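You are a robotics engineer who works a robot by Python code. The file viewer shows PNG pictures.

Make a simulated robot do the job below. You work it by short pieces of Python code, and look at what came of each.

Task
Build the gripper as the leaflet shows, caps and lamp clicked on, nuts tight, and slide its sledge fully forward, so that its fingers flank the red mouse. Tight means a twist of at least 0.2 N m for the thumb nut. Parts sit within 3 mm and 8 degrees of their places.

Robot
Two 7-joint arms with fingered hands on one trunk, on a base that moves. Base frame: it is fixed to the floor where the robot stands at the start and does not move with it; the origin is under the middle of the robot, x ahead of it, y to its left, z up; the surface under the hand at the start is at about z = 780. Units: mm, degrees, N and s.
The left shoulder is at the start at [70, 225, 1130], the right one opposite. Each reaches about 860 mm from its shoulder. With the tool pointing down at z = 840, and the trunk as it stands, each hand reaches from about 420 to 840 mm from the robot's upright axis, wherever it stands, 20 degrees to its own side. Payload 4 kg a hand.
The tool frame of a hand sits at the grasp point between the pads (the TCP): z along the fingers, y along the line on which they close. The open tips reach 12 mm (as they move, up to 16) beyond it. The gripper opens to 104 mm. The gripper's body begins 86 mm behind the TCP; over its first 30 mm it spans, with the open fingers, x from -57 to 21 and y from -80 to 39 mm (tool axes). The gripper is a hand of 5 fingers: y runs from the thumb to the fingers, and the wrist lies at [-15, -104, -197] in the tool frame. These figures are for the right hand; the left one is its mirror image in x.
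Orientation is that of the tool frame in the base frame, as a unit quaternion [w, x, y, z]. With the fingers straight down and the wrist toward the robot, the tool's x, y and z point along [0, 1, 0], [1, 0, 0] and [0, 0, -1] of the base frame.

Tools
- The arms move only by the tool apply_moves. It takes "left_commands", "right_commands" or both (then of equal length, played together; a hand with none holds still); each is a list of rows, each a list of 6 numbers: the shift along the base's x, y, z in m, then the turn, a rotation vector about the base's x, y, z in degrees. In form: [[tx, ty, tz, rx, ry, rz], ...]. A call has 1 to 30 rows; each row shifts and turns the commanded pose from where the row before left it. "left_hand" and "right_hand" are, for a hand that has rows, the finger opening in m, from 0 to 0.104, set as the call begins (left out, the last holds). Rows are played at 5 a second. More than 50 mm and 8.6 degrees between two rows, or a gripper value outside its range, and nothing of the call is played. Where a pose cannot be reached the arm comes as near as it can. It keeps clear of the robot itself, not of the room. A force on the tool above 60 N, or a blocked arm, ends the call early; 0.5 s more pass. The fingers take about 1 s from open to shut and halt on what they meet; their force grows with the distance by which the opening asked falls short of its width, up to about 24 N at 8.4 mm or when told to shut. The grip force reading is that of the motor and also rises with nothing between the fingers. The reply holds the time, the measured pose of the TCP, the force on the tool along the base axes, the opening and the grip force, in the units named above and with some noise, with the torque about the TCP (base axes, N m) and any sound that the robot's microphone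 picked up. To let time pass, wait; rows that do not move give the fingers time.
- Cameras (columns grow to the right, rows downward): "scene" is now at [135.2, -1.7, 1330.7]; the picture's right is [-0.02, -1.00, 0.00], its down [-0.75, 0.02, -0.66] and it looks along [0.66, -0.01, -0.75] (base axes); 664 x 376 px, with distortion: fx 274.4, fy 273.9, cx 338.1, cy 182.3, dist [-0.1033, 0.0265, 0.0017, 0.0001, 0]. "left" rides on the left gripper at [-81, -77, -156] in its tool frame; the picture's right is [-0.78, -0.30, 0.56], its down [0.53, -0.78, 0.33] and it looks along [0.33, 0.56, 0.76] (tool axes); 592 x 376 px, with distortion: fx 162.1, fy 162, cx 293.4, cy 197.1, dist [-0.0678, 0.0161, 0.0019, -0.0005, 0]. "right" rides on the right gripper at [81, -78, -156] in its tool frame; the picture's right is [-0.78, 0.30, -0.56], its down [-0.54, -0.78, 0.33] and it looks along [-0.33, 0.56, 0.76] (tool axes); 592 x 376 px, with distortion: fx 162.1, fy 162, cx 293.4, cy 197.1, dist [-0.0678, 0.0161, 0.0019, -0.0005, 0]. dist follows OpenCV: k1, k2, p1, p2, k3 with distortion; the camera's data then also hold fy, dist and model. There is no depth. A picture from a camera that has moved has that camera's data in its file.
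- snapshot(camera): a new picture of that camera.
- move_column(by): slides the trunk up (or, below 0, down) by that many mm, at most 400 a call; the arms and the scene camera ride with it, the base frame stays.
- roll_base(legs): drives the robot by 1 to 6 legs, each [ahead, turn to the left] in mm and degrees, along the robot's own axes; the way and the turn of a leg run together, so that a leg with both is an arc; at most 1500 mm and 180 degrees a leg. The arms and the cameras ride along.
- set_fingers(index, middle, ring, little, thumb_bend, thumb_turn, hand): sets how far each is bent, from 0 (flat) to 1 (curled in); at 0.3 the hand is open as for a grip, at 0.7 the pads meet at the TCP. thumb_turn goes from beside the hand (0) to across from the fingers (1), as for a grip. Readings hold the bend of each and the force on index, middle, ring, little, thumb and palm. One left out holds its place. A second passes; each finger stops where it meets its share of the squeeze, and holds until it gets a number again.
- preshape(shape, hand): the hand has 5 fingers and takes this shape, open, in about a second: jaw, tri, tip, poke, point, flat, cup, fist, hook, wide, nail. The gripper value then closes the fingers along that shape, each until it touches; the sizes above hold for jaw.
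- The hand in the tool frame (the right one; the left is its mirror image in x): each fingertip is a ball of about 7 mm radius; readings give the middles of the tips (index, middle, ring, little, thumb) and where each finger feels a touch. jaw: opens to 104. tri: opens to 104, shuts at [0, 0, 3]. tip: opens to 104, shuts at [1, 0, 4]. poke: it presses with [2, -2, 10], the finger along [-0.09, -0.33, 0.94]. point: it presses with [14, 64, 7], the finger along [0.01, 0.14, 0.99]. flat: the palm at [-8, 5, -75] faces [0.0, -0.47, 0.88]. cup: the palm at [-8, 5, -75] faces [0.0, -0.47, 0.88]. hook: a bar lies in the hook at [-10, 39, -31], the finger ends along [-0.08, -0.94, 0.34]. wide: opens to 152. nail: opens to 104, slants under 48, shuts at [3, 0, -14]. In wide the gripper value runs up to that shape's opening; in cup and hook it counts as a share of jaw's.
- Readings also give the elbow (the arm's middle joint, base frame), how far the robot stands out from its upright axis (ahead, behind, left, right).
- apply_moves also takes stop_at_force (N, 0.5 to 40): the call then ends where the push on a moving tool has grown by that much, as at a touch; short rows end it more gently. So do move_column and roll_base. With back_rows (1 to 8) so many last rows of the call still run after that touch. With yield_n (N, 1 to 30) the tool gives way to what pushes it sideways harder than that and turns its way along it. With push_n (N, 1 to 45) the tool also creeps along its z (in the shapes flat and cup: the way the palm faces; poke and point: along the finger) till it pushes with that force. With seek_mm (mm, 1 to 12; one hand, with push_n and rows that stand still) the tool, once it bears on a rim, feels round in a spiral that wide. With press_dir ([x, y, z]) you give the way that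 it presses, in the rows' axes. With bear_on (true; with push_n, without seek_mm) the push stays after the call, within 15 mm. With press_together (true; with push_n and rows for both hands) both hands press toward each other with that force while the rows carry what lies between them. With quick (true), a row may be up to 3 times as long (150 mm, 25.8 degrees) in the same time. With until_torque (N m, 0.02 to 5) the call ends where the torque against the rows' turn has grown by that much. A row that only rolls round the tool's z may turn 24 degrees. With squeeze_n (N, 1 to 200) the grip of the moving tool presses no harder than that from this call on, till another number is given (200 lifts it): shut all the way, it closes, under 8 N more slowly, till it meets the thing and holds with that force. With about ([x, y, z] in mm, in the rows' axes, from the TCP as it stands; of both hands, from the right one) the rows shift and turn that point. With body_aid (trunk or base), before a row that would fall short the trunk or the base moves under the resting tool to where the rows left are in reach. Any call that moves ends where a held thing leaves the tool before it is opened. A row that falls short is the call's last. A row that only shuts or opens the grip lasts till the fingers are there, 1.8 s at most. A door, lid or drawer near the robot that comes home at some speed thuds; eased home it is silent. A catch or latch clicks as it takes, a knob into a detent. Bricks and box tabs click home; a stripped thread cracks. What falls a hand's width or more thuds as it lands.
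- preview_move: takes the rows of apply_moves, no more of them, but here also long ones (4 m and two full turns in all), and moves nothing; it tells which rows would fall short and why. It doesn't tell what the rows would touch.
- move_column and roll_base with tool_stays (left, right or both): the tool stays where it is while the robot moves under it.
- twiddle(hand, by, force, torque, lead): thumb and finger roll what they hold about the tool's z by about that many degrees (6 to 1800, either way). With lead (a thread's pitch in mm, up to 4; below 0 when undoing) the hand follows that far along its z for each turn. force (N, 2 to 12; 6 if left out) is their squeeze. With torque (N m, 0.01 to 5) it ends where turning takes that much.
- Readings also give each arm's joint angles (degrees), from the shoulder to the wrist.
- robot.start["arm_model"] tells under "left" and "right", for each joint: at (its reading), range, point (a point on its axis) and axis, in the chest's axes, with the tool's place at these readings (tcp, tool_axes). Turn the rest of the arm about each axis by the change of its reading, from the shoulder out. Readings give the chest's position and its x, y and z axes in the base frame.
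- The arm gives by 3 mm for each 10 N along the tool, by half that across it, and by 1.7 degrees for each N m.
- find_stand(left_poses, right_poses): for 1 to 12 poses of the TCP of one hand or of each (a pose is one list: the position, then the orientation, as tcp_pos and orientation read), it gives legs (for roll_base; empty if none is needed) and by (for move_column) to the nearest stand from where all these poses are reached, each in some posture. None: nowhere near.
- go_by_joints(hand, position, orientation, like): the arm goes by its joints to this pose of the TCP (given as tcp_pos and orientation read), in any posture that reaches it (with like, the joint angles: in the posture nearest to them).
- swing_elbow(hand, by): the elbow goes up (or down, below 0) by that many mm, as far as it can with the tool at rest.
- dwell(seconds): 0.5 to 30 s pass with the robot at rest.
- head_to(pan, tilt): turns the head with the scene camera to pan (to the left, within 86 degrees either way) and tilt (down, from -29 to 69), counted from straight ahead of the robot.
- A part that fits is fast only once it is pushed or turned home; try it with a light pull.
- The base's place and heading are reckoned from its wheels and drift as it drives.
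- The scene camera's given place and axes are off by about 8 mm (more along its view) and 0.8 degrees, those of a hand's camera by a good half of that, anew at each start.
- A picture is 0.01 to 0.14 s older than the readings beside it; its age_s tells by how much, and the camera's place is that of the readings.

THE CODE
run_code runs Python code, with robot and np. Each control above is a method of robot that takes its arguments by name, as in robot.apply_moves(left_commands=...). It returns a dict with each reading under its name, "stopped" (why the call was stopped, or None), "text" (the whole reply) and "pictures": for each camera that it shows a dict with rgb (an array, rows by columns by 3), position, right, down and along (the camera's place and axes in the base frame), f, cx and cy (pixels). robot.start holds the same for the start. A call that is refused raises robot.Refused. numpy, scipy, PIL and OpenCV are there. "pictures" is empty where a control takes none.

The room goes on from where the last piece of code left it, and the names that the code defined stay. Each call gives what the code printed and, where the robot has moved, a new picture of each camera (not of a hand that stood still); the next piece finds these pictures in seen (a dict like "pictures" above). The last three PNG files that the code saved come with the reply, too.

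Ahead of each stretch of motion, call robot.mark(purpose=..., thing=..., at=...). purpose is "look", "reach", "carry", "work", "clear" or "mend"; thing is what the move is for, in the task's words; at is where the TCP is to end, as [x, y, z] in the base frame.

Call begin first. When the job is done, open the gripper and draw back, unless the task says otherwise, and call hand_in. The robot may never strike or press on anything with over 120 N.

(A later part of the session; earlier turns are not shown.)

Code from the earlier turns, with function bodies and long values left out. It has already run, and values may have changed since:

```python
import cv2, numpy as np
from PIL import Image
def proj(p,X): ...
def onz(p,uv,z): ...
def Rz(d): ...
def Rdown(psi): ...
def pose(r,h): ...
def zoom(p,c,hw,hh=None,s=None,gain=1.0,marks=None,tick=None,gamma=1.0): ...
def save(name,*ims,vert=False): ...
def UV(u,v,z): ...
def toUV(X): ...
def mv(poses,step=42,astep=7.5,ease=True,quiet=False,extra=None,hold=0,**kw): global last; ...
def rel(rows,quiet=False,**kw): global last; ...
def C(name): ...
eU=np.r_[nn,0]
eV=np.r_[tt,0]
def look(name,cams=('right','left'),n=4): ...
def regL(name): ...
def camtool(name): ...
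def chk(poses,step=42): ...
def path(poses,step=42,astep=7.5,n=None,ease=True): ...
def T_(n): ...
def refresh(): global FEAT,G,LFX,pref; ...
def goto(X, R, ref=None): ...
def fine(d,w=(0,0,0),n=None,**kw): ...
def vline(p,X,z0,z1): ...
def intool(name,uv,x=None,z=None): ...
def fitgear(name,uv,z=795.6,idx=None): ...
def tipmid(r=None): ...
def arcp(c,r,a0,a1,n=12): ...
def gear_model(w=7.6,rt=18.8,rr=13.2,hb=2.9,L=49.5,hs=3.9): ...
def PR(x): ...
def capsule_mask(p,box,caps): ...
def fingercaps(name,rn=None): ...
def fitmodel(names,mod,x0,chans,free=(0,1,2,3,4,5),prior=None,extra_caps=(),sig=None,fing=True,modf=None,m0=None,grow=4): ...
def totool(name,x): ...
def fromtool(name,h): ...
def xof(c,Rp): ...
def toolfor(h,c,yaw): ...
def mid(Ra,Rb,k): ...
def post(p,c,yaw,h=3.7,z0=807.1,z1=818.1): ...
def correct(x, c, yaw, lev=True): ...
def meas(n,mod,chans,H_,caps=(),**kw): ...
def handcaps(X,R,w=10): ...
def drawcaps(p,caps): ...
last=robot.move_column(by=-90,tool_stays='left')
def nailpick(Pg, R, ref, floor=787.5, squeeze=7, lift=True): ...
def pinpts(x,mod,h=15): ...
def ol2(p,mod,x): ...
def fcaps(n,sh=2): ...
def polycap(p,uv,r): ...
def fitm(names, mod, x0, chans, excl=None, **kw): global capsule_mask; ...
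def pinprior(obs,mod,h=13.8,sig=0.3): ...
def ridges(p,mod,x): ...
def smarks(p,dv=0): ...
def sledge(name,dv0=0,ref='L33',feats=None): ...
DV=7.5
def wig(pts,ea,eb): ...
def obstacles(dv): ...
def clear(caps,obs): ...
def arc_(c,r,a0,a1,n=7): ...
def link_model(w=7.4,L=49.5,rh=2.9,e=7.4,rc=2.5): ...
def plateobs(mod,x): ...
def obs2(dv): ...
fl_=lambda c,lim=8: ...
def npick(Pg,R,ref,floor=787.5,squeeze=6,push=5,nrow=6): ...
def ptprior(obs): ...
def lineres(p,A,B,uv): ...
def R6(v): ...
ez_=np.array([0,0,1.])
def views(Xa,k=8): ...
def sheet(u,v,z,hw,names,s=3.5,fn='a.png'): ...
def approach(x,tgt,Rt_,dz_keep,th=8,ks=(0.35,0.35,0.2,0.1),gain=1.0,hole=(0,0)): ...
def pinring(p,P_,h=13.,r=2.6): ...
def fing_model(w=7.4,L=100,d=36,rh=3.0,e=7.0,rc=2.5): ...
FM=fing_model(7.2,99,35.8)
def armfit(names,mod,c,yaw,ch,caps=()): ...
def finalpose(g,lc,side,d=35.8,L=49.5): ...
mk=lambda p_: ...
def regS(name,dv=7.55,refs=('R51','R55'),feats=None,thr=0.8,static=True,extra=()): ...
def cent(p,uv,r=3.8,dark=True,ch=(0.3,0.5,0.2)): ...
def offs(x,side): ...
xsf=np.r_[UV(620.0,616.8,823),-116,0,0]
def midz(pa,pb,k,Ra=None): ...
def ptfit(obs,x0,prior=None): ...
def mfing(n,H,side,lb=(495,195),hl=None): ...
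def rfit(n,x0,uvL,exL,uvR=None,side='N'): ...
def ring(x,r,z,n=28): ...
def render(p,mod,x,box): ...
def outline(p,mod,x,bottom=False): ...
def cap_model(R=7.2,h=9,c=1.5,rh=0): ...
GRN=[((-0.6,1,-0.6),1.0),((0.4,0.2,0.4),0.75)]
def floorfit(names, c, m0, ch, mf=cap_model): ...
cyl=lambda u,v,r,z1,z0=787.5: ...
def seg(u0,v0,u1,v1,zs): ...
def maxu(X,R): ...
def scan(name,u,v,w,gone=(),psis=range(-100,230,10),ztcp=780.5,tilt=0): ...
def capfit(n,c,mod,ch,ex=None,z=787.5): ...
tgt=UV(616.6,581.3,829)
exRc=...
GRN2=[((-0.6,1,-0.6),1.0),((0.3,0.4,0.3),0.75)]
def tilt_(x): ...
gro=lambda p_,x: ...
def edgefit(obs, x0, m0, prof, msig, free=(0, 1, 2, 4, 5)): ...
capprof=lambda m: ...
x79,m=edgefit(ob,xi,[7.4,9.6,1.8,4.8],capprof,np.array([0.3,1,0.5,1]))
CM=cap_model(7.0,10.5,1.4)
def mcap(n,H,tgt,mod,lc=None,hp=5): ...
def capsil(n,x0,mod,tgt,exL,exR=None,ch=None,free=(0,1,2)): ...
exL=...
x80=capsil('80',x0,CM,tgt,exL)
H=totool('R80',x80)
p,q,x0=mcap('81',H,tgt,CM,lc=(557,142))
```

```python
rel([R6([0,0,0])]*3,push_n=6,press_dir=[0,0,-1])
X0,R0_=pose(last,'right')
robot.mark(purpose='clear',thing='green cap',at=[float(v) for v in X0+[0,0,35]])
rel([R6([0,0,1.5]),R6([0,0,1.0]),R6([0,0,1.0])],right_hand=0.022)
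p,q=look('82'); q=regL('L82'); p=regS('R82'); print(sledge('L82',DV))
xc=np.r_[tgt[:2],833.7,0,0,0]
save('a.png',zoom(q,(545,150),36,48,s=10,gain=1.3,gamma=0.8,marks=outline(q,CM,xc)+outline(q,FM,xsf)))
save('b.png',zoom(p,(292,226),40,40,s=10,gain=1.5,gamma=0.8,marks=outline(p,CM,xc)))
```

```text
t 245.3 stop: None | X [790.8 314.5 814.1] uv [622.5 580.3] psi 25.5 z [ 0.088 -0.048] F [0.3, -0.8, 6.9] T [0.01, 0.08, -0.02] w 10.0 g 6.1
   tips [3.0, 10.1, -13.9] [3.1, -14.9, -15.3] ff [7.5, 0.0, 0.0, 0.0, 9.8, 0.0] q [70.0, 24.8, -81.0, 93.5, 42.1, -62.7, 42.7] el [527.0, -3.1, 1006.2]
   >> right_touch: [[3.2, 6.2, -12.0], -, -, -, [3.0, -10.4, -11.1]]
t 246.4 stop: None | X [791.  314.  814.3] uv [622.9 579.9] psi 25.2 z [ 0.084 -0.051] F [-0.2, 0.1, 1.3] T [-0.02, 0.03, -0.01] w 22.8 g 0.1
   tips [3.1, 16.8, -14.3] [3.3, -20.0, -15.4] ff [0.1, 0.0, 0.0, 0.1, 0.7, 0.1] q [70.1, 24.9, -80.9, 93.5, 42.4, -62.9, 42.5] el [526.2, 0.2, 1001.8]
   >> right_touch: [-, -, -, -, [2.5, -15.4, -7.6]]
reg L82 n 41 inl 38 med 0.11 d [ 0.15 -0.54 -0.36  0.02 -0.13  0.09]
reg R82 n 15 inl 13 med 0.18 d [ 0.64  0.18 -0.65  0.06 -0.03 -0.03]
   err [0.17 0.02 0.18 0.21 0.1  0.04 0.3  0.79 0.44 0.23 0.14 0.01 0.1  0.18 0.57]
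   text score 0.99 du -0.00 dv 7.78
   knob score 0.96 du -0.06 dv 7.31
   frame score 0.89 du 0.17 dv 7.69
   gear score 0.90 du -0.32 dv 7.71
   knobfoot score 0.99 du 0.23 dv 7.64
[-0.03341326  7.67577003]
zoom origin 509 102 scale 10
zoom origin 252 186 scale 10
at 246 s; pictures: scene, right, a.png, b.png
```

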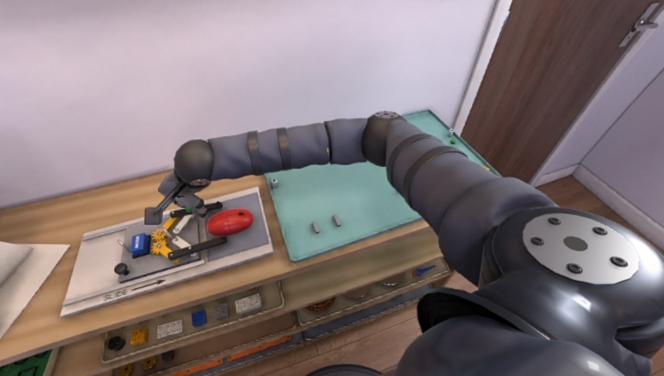

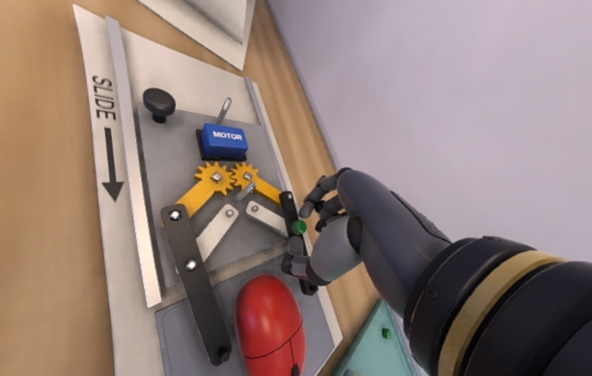

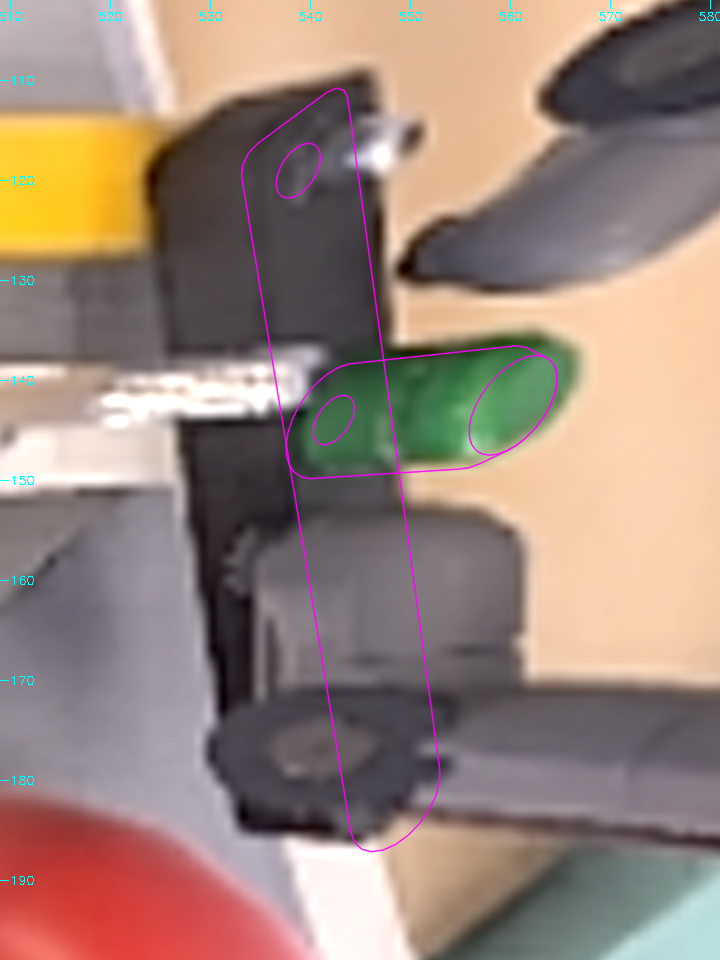

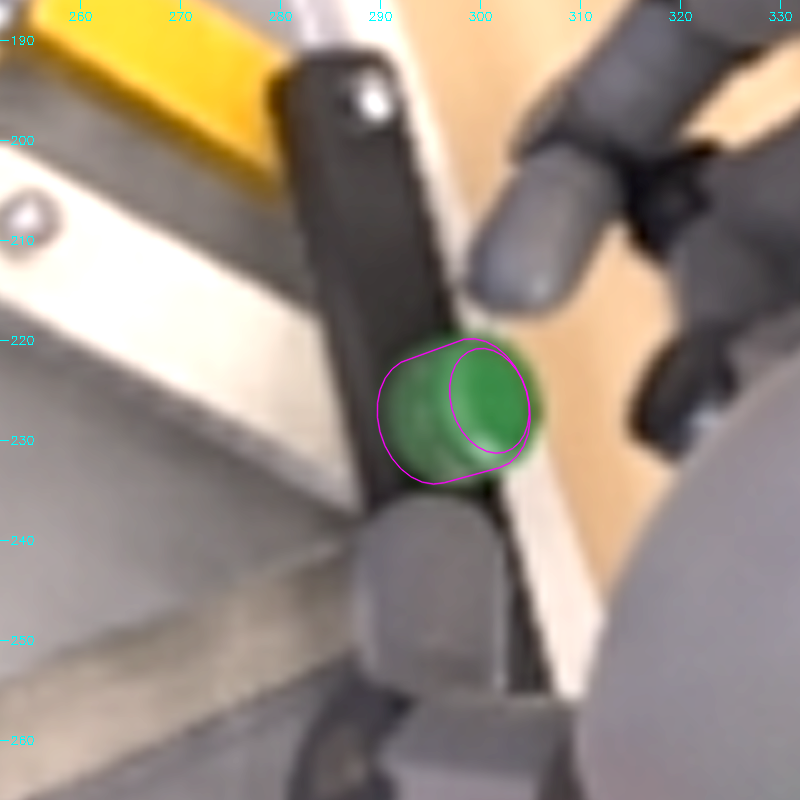

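```python
def tocap(c,psi,thing,w=0.023,via=None,RC=None,hover=806,step=42):
    X0,R0_=pose(last,'right'); RC=Rdown(psi) if RC is None else RC; XC=np.r_[c[:2],hover]-RC@[2.5,-0.5,0]*[1,1,0]
    u=(XC-X0)*[1,1,0]; L_=np.linalg.norm(u); u/=L_; zt=868
    way=[(X0+[0,0,14],R0_),(np.r_[X0[:2],zt-14]+u*8,R0_),(np.r_[X0[:2],zt+4]+u*L_*0.3,mid(R0_,RC,0.3)),(np.r_[XC[:2],hover+48]-u*min(80,L_*0.28),mid(R0_,RC,0.88)),(XC+[0,0,18]-u*9,RC),(XC,RC)]
    chk(way); robot.mark(purpose='reach',thing=thing,at=[float(v) for v in XC-[0,0,hover-779]])
    return way,RC
c1=UV(767.6,356,787.5)
way,RC=tocap(c1,-66,'green cap')
mv(way,right_hand=0.022)
p,q=look('83'); q=regL('L83'); print(sledge('L83',DV))
CM=cap_model(7.2,10.3,1.6)
x83=capfit('83',c1,CM,GRN)
save('a.png',zoom(p,proj(p,c1),50,45,s=9,gain=1.3,marks=outline(p,CM,x83)+[proj(p,np.array([UV(801,300,795.5),UV(801,397,795.5),UV(700,397,795.5)]))]))
save('b.png',zoom(q,(545,150),36,48,s=10,gain=1.3,gamma=0.8,marks=outline(q,CM,xc)+outline(q,FM,xsf)))
```

```text
rows 16 max u [679, 679, 686, 695, 703, 711, 716, 726, 734, 741, 748, 756, 765, 780, 800, 805, 806]
every row is in reach
right fingertips at the last pose, as now bent (base frame): [[852.0, 37.0, 820.0], [834.0, 51.0, 864.0], [817.0, 47.0, 871.0], [806.0, 42.0, 877.0], [836.0, 72.0, 821.0]]
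t 250.1 stop: None | X [843.5  53.3 807.8] uv [766.5 356.1] psi -65.9 z [-0.003 -0.005] F [-0.8, 0.1, 0.1] T [-0.03, -0.02, 0.01] w 23.2 g 0.2
   tips [3.0, 17.9, -13.5] [1.7, -18.4, -16.4] ff [0.0, 0.0, 0.0, 0.0, 0.0, 0.0] q [69.4, 27.6, -71.7, 68.8, 33.2, -96.8, 97.0] el [518.2, -16.1, 1005.0]
reg L83 n 42 inl 36 med 0.12 d [ 0.5  -0.51 -0.5   0.01 -0.09  0.06]
   text score 0.99 du -0.18 dv 7.82
   knob score 0.98 du 0.06 dv 7.36
   frame score 0.83 du -0.22 dv 8.54
   gear score 0.95 du -0.34 dv 7.70
   knobfoot score 0.99 du -0.02 dv 7.73
[-0.09817446  7.71570212]
fit ['R83'] uv [767.5  357.32 797.8 ] yaw,rx,ry [0. 0. 0.] se [0.35 0.37] m [] cost 4.2
zoom origin 234 186 scale 9
zoom origin 509 102 scale 10
at 250 s; pictures: scene, right, a.png, b.png
```

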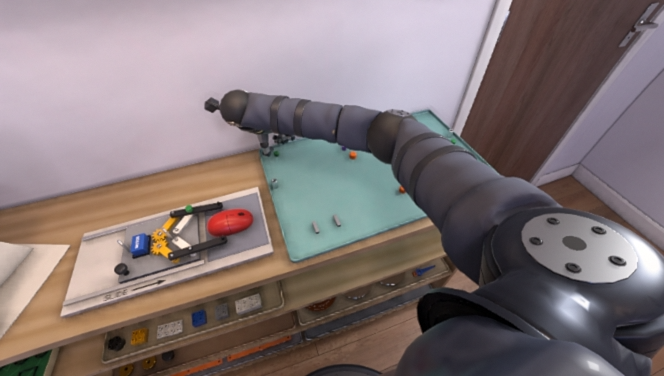

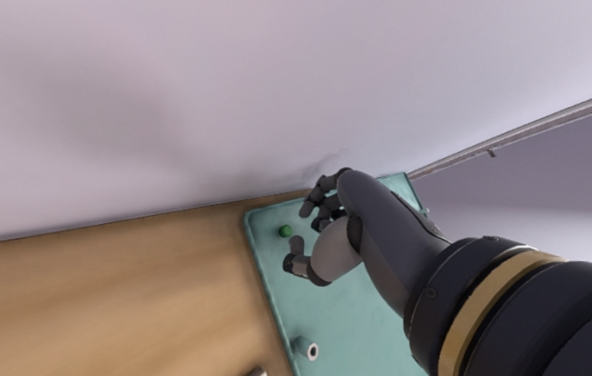

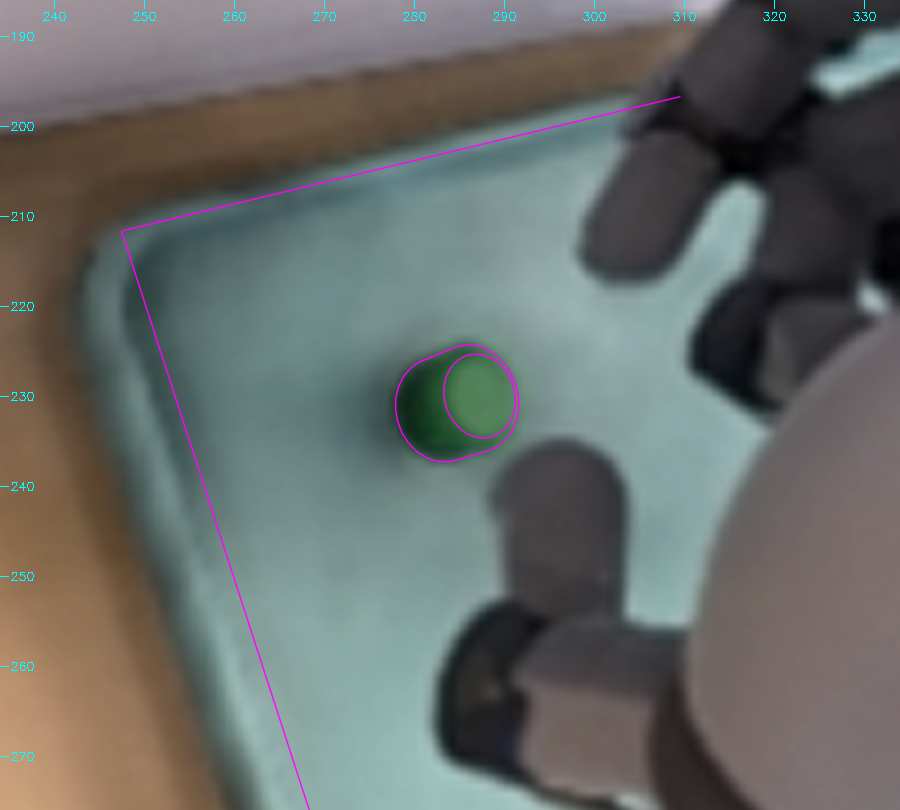

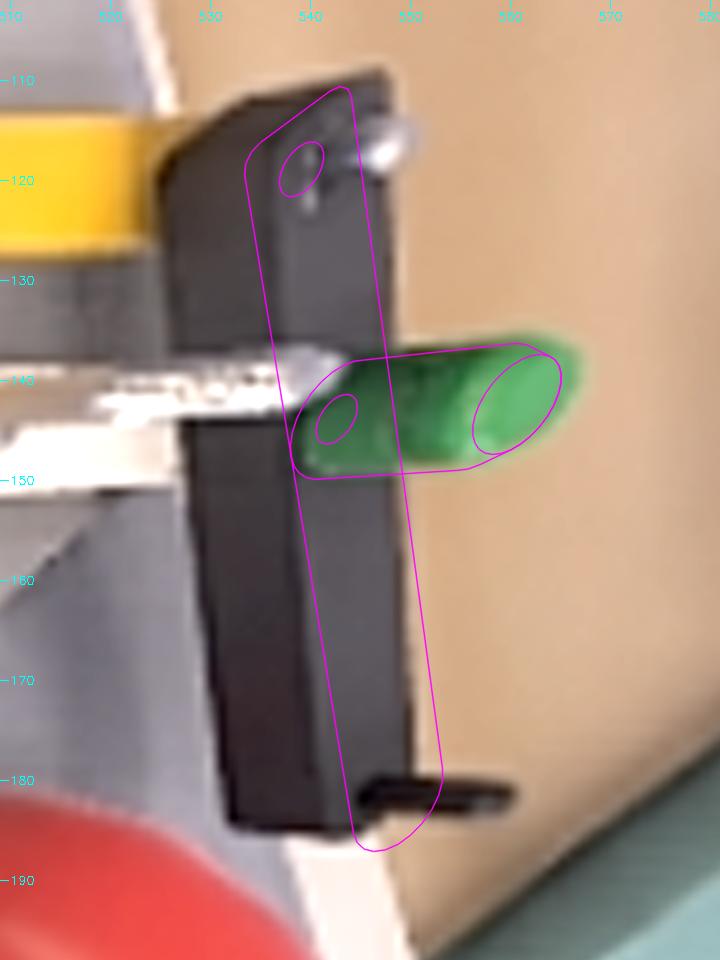

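```python
def lift_(thing,at):
    robot.mark(purpose='carry',thing=thing,at=[float(v) for v in at])
    rel([[0,0,4,0,0,0],[0,0,6,0,0,0],[0,0,8,0,0,0],[0,0,6,0,0,0]])
def carrycap(tgt,psi,hin,th,gap=8,step=34,R=None,zt=862):
    X0,R0_=pose(last,'right'); Rn=Rdown(psi) if R is None else R; Xn=tgt+[0,0,th+gap]-Rn@np.array(hin,float)
    u=(Xn-X0)*[1,1,0]; L_=np.linalg.norm(u); u/=L_
    way=[(X0+[0,0,24]+u*6,R0_),(np.r_[X0[:2],zt]+u*min(L_*0.25,110),mid(R0_,Rn,0.22)),(np.r_[Xn[:2],max(zt+3,Xn[2]+30)]-u*min(L_*0.28,100),mid(R0_,Rn,0.88)),(Xn+[0,0,19]-u*12,Rn),(Xn+[0,0,7]-u,Rn),(Xn,Rn)]
    chk(way,step); return way
RC=Rdown(-67)
ok=npick(x83[:3],RC,'R83')
tgt=onz(C('L83'),(548.6,116.2),829); print(toUV(tgt)); tgt=UV(620.3,617.6,829)
if ok:
    lift_('green cap',tgt-[0,0,14])
    print(last['right_gripper_width'],last['right_finger forces'])
    p=look('84',('right',))[0]; Xc_,Rc_=camtool('R84'); x0=np.r_[Xc_+Rc_@[2.8,-1.5,-19.5],0,0,0]
    save('a.png',zoom(p,(299,226),20,20,s=18,gain=1.6,gamma=0.8,marks=outline(p,CM,x0)))
```

```text
move [  0.5   1.2 -28.7] [ 0.3 -0.1 -1.1]
t 252.4 stop: stopped in row 7 (right hand): the force on the tool changed by as much as was asked; the commanded pose now lies on the row's line, as far along as the tool got | X [842.7  54.3 778.4] uv [765.4 356.7] psi -67.0 z [-0.001 -0.006] F [1.3, -0.4, 1.9] T [-0.02, -0.04, 0.02] w 22.0 g 0.2
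   tips [3.0, 17.9, -13.5] [2.1, -18.2, -14.7] ff [1.6, 0.0, 0.1, 0.0, 0.6, 0.0] q [66.8, 26.2, -71.9, 66.2, 31.4, -94.4, 98.6] el [513.8, -8.6, 992.6]
   >> right_touch: [[5.9, 14.2, -6.8], -, -, -, [2.1, -20.0, -6.9]]
   >> stopped in row 7 (right hand): the force on the tool changed by as much as was asked; the commanded pose now lies on the row's line, as far along as the tool got
   tips z [792. 793.]
t 254.8 stop: None | X [842.9  54.1 778.3] uv [765.7 356.6] psi -67.0 z [ 0.004 -0.007] F [-0.5, 0.0, 5.1] T [-0.09, -0.04, -0.01] w 10.2 g 6.3
   tips [2.8, 11.4, -14.4] [2.9, -14.5, -15.0] ff [9.5, 0.1, 0.0, 0.0, 6.5, 0.0] q [66.7, 26.1, -71.9, 66.1, 31.2, -94.3, 98.7] el [514.9, -8.4, 993.0]
   >> right_touch: [[3.9, 9.3, -10.4], -, -, -, [3.4, -7.7, -13.8]]
[619.17779537 618.64478267 829.        ]
t 256.0 stop: None | X [842.6  51.7 800.5] uv [766.3 354.2] psi -67.0 z [-0.001 -0.004] F [0.5, 0.4, 1.2] T [-0.01, 0.0, -0.02] w 9.2 g 5.8
   tips [3.3, 11.5, -13.8] [2.9, -14.5, -15.0] ff [5.3, 0.1, 0.1, 0.0, 5.2, 0.0] q [68.2, 26.9, -70.7, 68.1, 31.9, -97.0, 97.6] el [518.5, -13.3, 999.2]
   >> right_touch: [[3.1, 6.2, -12.5], -, -, -, [3.3, -8.2, -14.4]]
9.2 [5.3, 0.1, 0.1, 0.0, 5.2, 0.0]
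zoom origin 279 206 scale 18
at 256 s; pictures: scene, right, a.png
```

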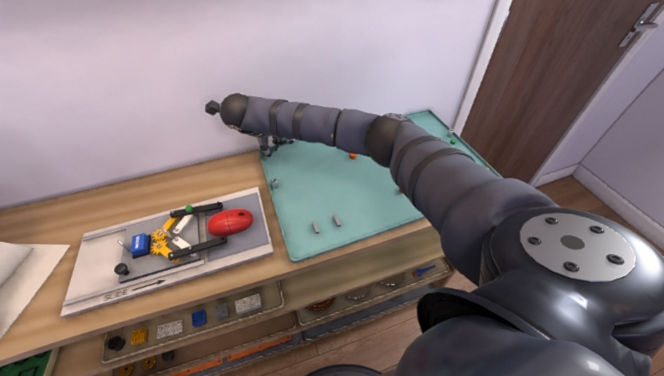

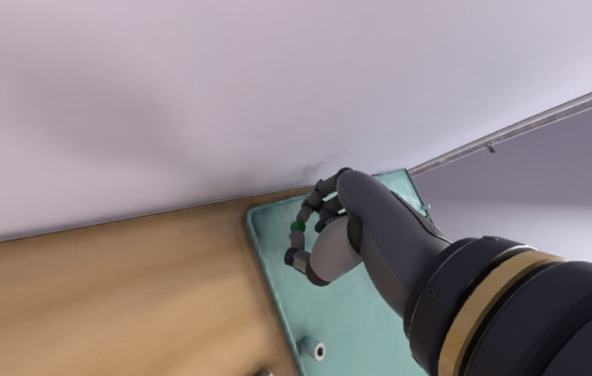

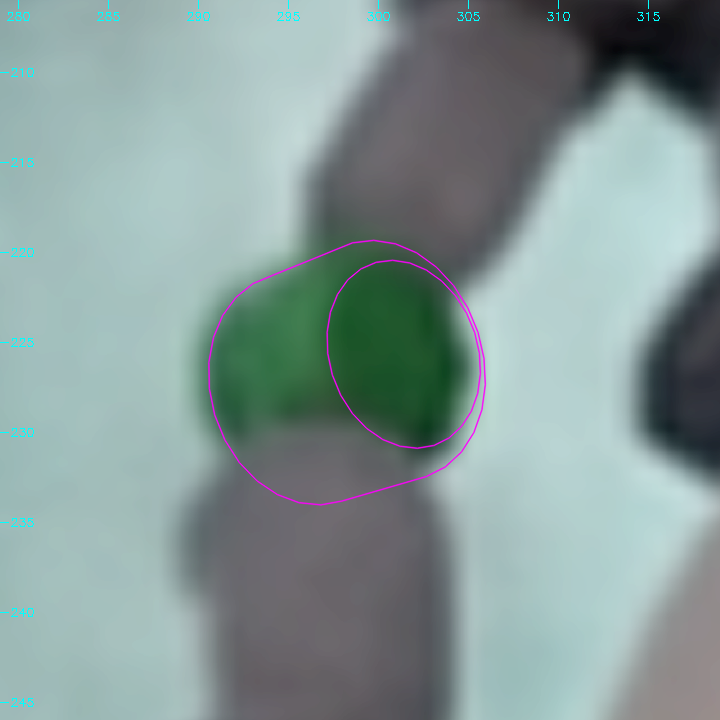

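```python
hin=[3.2,-1.5,-19.5]
way=carrycap(tgt,25,hin,10.3,gap=7); mv(way,step=34)
Hc=(np.array(hin,float),Rdown(0).T)
p,q,x0=mcap('85',Hc,tgt,CM)
save('c.png',zoom(q,proj(q,tgt),36,30,s=12,gain=1.3,gamma=0.8,marks=pinring(q,tgt,4,2.75)))
```

```text
rows 17 max u [806, 804, 799, 788, 778, 770, 763, 756, 749, 741, 737, 733, 728, 719, 705, 691, 687, 686]
every row is in reach
right fingertips at the last pose, as now bent (base frame): [[813.0, 356.0, 838.0], [806.0, 340.0, 883.0], [811.0, 324.0, 890.0], [815.0, 313.0, 895.0], [791.0, 346.0, 840.0]]
t 259.7 stop: None | X [805.3 349.2 825.5] uv [623.4 617.9] psi 25.3 z [-0.004 -0.002] F [-0.6, 0.3, -0.7] T [-0.03, -0.04, -0.05] w 9.3 g 5.8
   tips [2.9, 11.3, -13.9] [2.0, -14.2, -15.0] ff [5.6, 0.0, 0.0, 0.0, 5.7, 0.1] q [70.4, 18.1, -76.7, 84.3, 49.2, -64.6, 37.6] el [541.5, 34.9, 1000.0]
   >> right_touch: [[3.0, 5.9, -13.3], -, -, -, [3.1, -9.0, -13.5]]
reg L85 n 40 inl 37 med 0.09 d [ 0.55 -0.58 -0.53  0.01 -0.09  0.06]
reg R85 n 15 inl 14 med 0.14 d [-0.06 -1.65 -0.27 -0.04 -0.    0.01]
   err [0.16 0.05 0.06 0.05 0.14 0.15 0.42 0.59 0.2  0.14 0.07 0.05 0.09 0.19 0.34]
bottom minus pin [-0.1   0.99  4.77] tilt [0.  0.1]
zoom origin 280 213 scale 24
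zoom origin 280 213 scale 24
zoom origin 540 101 scale 20
zoom origin 540 101 scale 20
zoom origin 513 86 scale 12
at 260 s; pictures: scene, right, a.png, b.png, c.png
```

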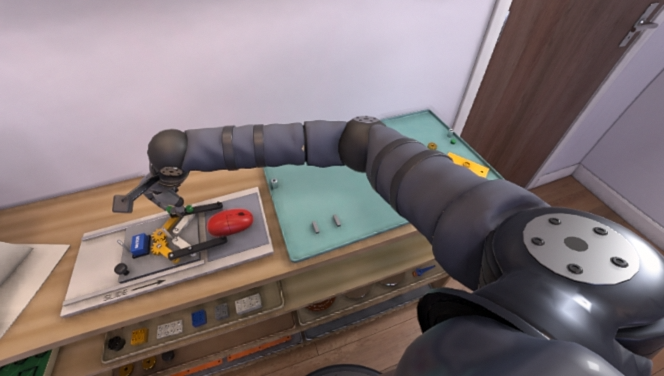

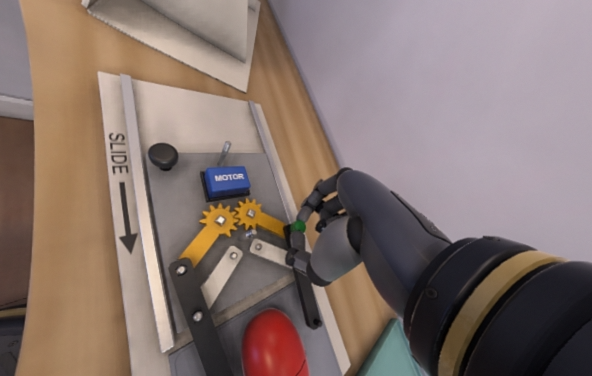

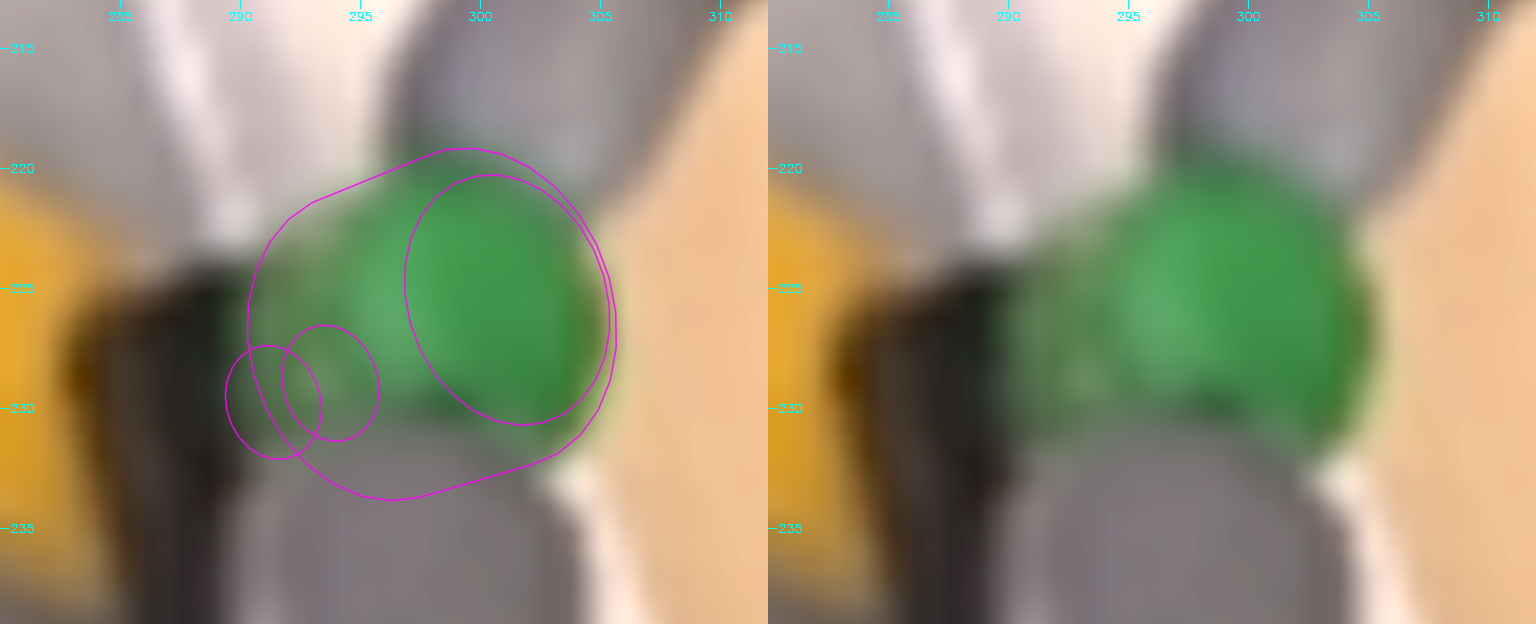

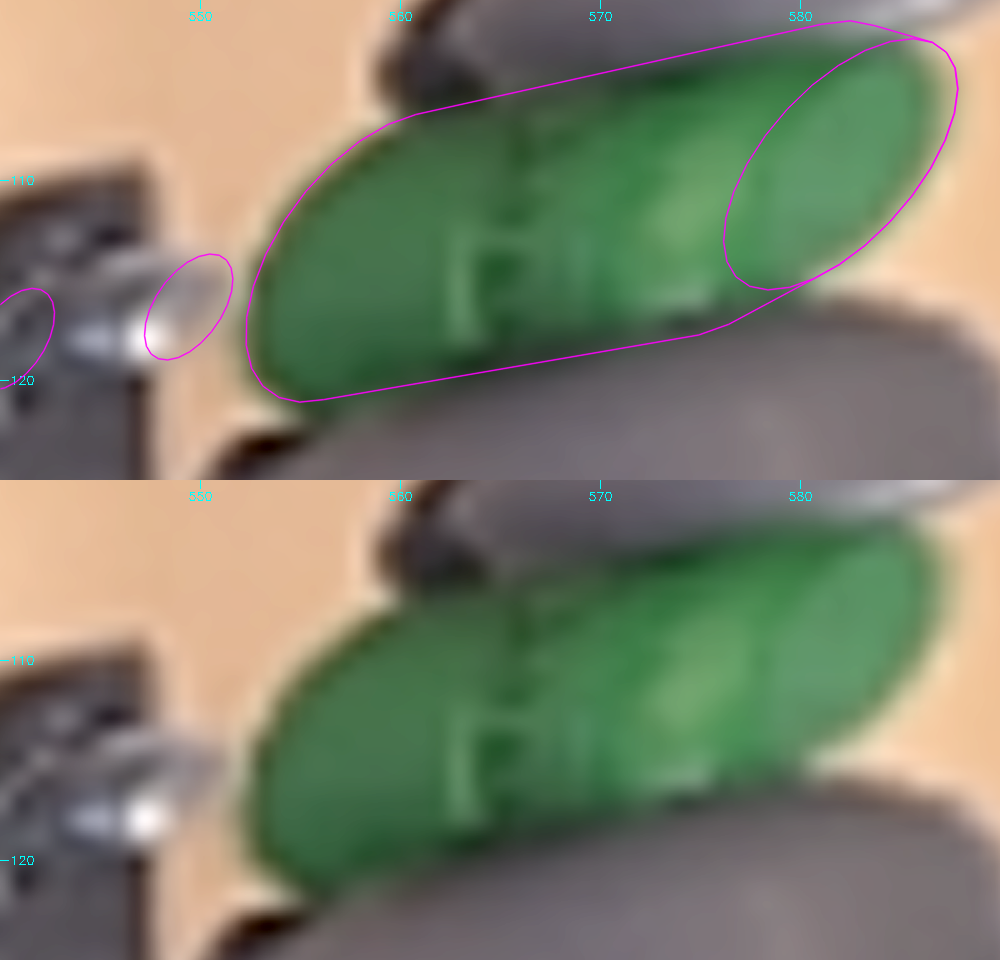

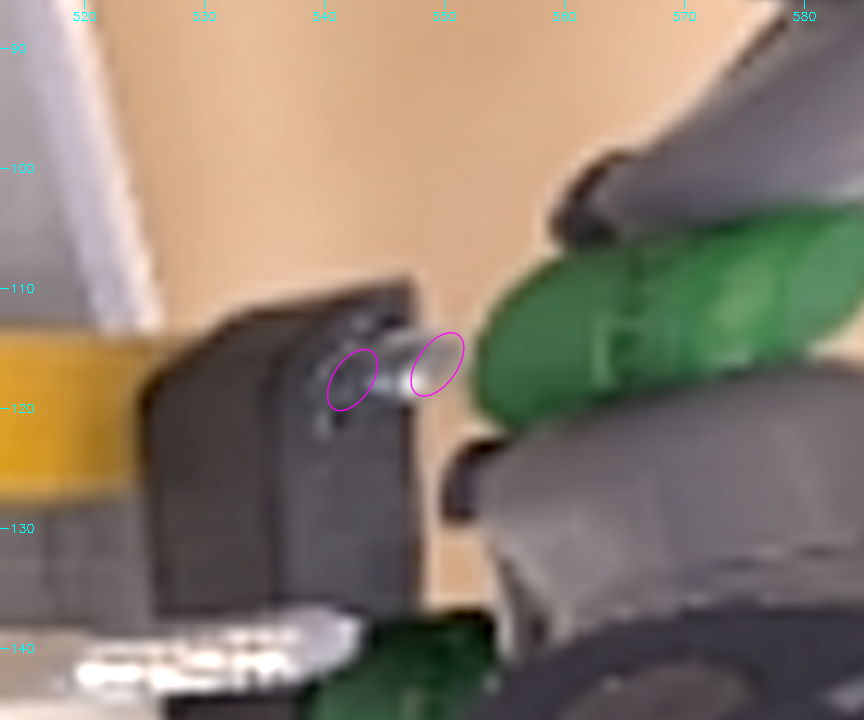

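```python
ims=[zoom(C(n),proj(C(n),tgt),8,8,s=28,gain=1.4,gamma=0.8,marks=pinring(C(n),tgt,4,2.75)) for n in ('R80','R82','L83')]
Image.fromarray(np.hstack(ims)).save('a.png')
exL=[[(558,98),(595,90),(595,100),(583,101.5),(574,103),(563,106),(559,106)],[(550,124),(557,122),(566,119),(578,116),(588,116),(590,135),(550,135)]]
x85=capsil('85',x0,CM,tgt,exL); capsil('85',x0,CM,tgt,exL,free=(0,1,2,4,5));
```

```text
zoom origin 278 190 scale 28
zoom origin 282 187 scale 28
zoom origin 542 108 scale 28
fit ['R85', 'L85'] uv [619.84 618.64 844.03] yaw,rx,ry [25.2 -0.1  0.1] se [0.39 0.4  0.31] m [] cost 15.6
bottom minus pin [-0.47  1.02  4.73] tilt [0.  0.1]
fit ['R85', 'L85'] uv [620.13 618.83 843.97] yaw,rx,ry [25.2 -3.9  3.8] se [0.41 0.46 0.33 2.56 2.81] m [] cost 14.5
bottom minus pin [-0.56  0.34  4.72] tilt [2.2 5. ]
at 260 s; pictures: a.png
```

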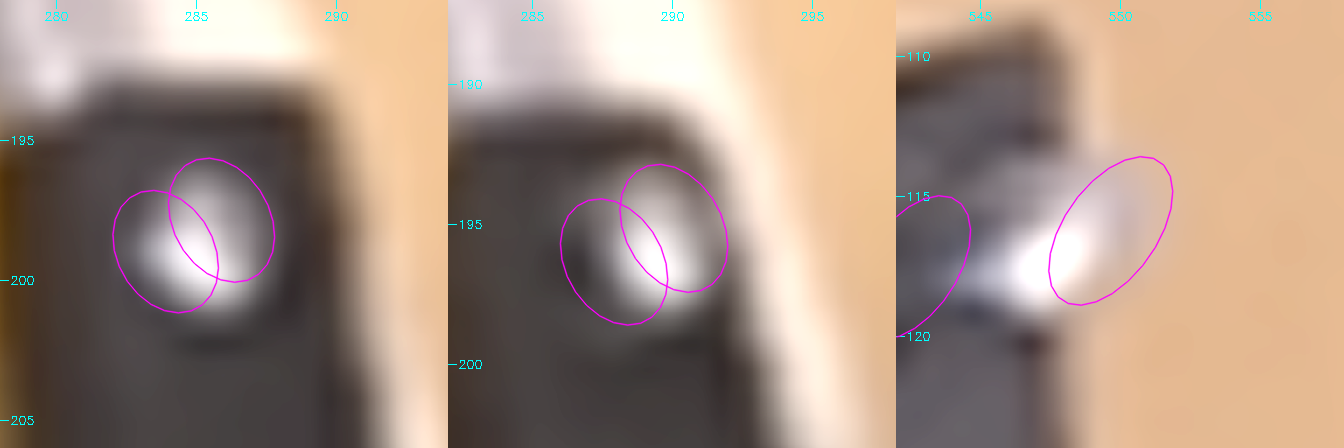

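```python
def presson(c,n=9,thing='green cap',F=3.5,drop=11):
    robot.mark(purpose='work',thing=thing,at=[float(v) for v in pose(last,'right')[0]+c-[0,0,drop]])
    rel([R6(c*0.6-1.2*ez_),R6(c*0.4-1.2*ez_)]+[R6(-1.5*ez_)]*n,stop_at_force=F)
    return 'snap' in last['text']
H=totool('R85',x85)
sn=presson(0.2*eU-0.9*eV); print(sn)
p,q,x0=mcap('86',H,tgt,CM,lc=(555,115))
```

```text
t 261.7 stop: stopped in row 7 (right hand): the force on the tool changed by as much as was asked; the commanded pose now lies on the row's line, as far along as the tool got | X [804.1 348.6 819. ] uv [622.5 616.9] psi 25.2 z [-0.004 -0.002] F [0.7, -0.4, 0.5] T [0.02, 0.01, 0.01] w 10.1 g 5.8
   tips [2.9, 11.3, -13.9] [2.0, -14.2, -15.0] ff [6.1, 0.0, 0.0, 0.1, 6.0, 0.1] q [69.8, 18.1, -76.8, 84.3, 48.6, -64.1, 37.8] el [538.4, 36.2, 1000.7]
   >> right_touch: [[2.8, 6.6, -11.8], -, -, -, [2.1, -8.9, -14.7]]
   >> stopped in row 7 (right hand): the force on the tool changed by as much as was asked; the commanded pose now lies on the row's line, as far along as the tool got
False
reg L86 n 43 inl 36 med 0.15 d [ 0.29 -0.58 -0.49  0.03 -0.12  0.09]
reg R86 n 14 inl 12 med 0.11 d [-0.14 -0.88 -0.42  0.   -0.01 -0.05]
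   err [0.17 0.05 0.03 0.08 0.12 0.1  0.56 0.69 0.24 0.15 0.06 0.05 0.02 0.27]
bottom minus pin [-0.95  0.81 -1.22] tilt [0.2 0.1]
zoom origin 280 213 scale 24
zoom origin 280 213 scale 24
zoom origin 530 103 scale 20
zoom origin 530 103 scale 20
at 262 s; pictures: scene, right, a.png, b.png
```

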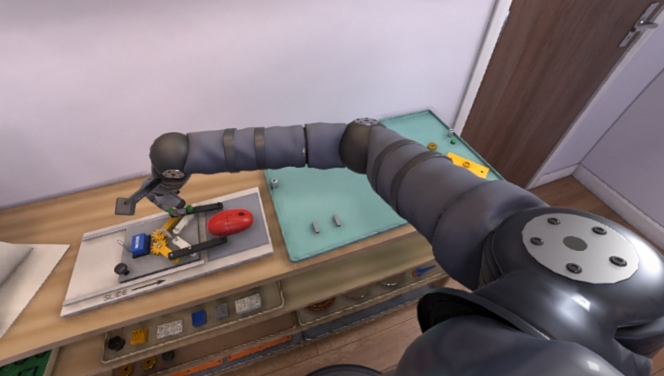

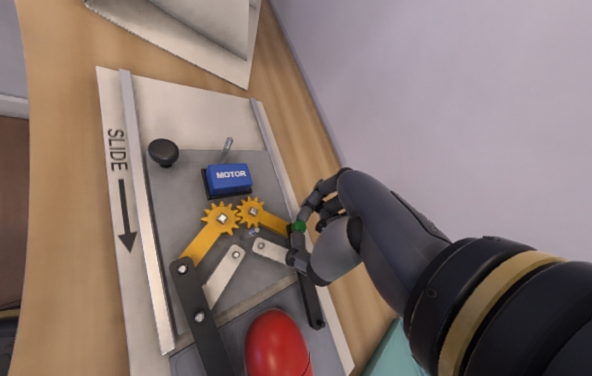

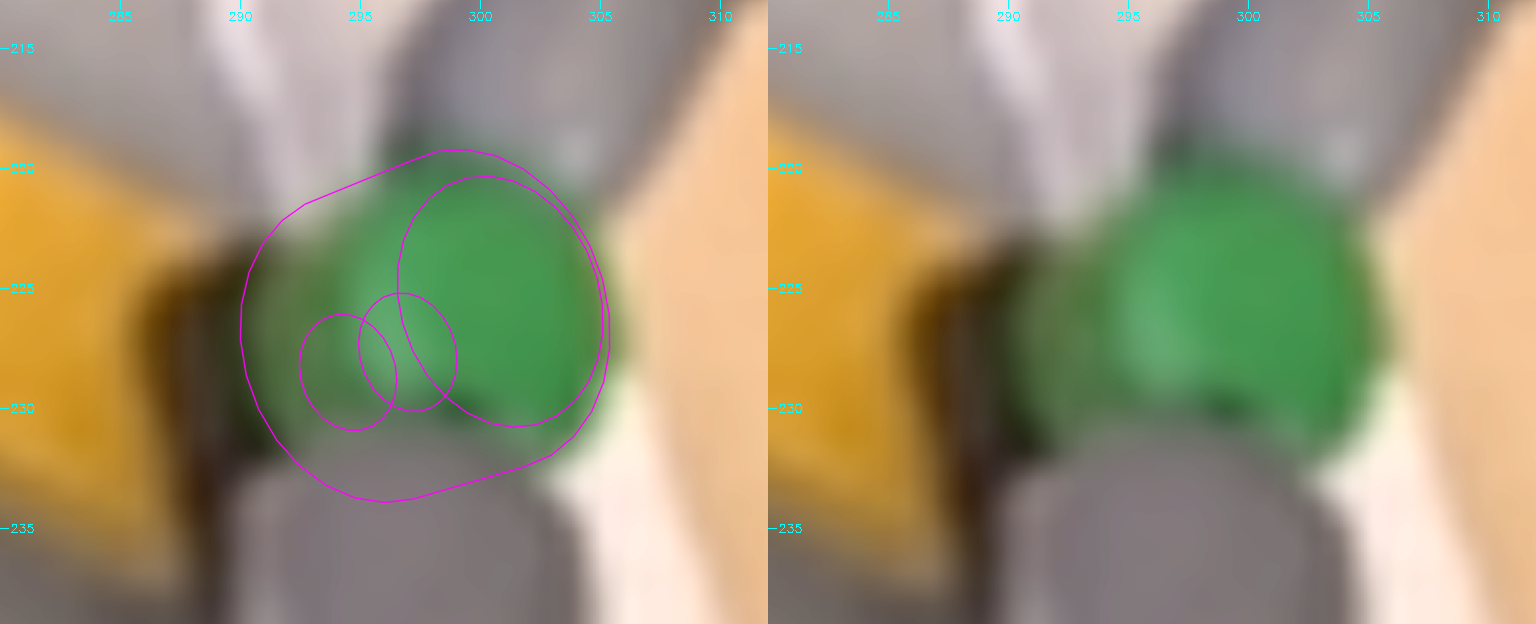

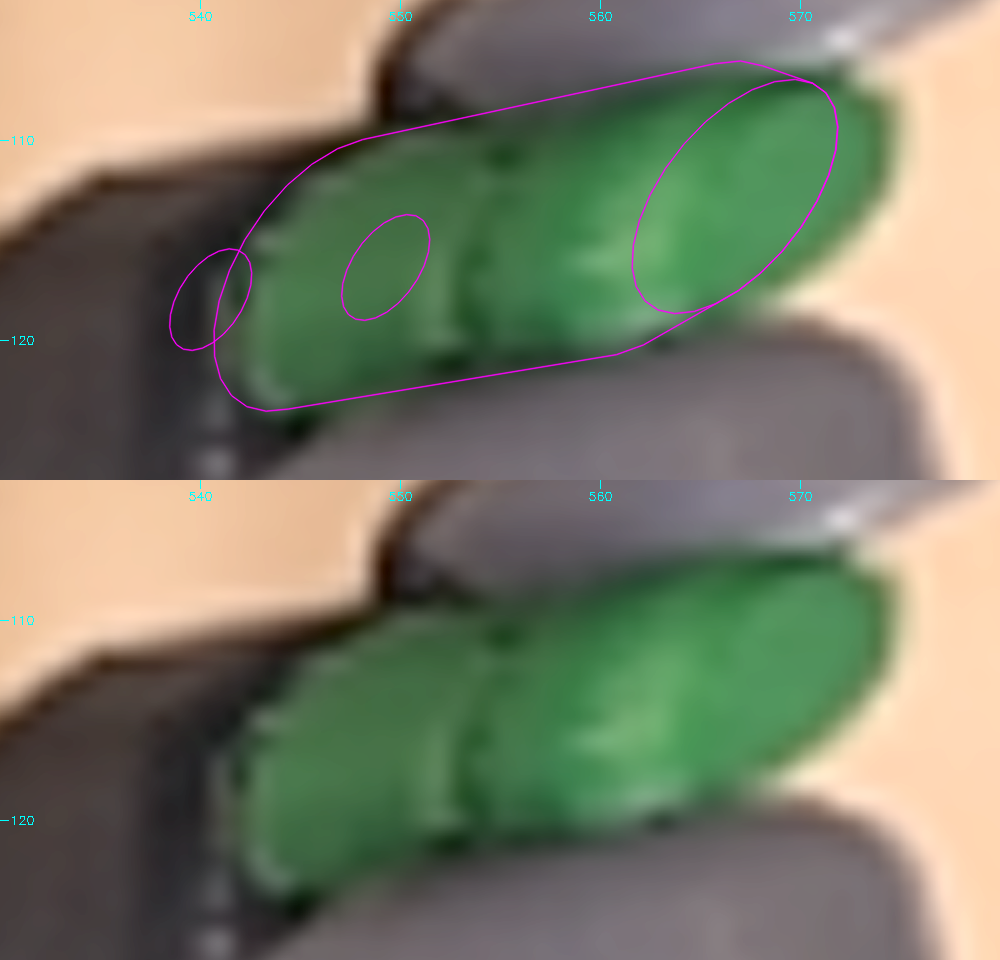

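```python
exL=[[(548,98),(585,90),(585,102),(572,106),(563,107),(555,108.5),(548,108)],[(543,126),(549,123.5),(560,120.5),(570,119),(578,120),(580,135),(543,135)]]
xi=x0.copy(); xi[2]+=1
x86=capsil('86',xi,CM,tgt,exL); capsil('86',xi,CM,tgt,exL,free=(0,1,2,4,5));
```

```text
fit ['R86', 'L86'] uv [618.65 618.44 839.44] yaw,rx,ry [25.2 -0.   0.2] se [0.43 0.43 0.34] m [] cost 13.0
bottom minus pin [-1.69  0.83  0.14] tilt [0.2 0.1]
fit ['R86', 'L86'] uv [618.72 618.79 839.04] yaw,rx,ry [25.2 -8.1 -0.9] se [0.52 0.5  0.34 3.31 2.87] m [] cost 10.2
bottom minus pin [-0.91 -0.11 -0.15] tilt [-3.8  7.2]
at 262 s; pictures: none, as the robot has not moved
```

```python
rel(wig([(0.4,-0.15),(0.9,-0.35),(1.3,-0.5),(1.5,-0.6),(1.5,-0.6),(1.5,-0.6),(1.5,-0.6),(1.5,-0.6)],eU,eV),push_n=4,press_dir=[0,0,-1])
p,q,x0=mcap('87',H,tgt,CM,lc=(552,117))
```

```text
t 263.5 stop: None | X [806.1 347.6 814.5] uv [624.8 616.7] psi 25.2 z [-0.004 -0.002] F [0.1, -0.8, 4.2] T [0.05, -0.01, 0.04] w 10.2 g 6.4
   tips [2.9, 11.3, -13.9] [2.0, -14.2, -15.0] ff [6.6, 0.1, 0.0, 0.0, 7.6, 0.0] q [69.2, 18.2, -76.9, 83.8, 48.2, -63.4, 37.6] el [539.0, 33.9, 998.1]
   >> right_touch: [[2.4, 5.9, -12.0], -, -, -, [1.9, -9.3, -14.2]]
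   >> heard: snap
reg L87 n 42 inl 38 med 0.12 d [ 0.34 -0.15  0.94  0.   -0.01  0.02]
reg R87 n 14 inl 13 med 0.11 d [-1.39 -0.57 -0.5   0.    0.04 -0.01]
   err [0.14 0.01 0.11 0.08 0.12 0.11 0.39 0.72 0.23 0.1  0.07 0.   0.09 0.27]
bottom minus pin [ 0.17 -0.04 -6.73] tilt [ 0.1 -0.1]
zoom origin 280 213 scale 24
zoom origin 280 213 scale 24
zoom origin 527 105 scale 20
zoom origin 527 105 scale 20
at 264 s; pictures: scene, right, a.png, b.png
```

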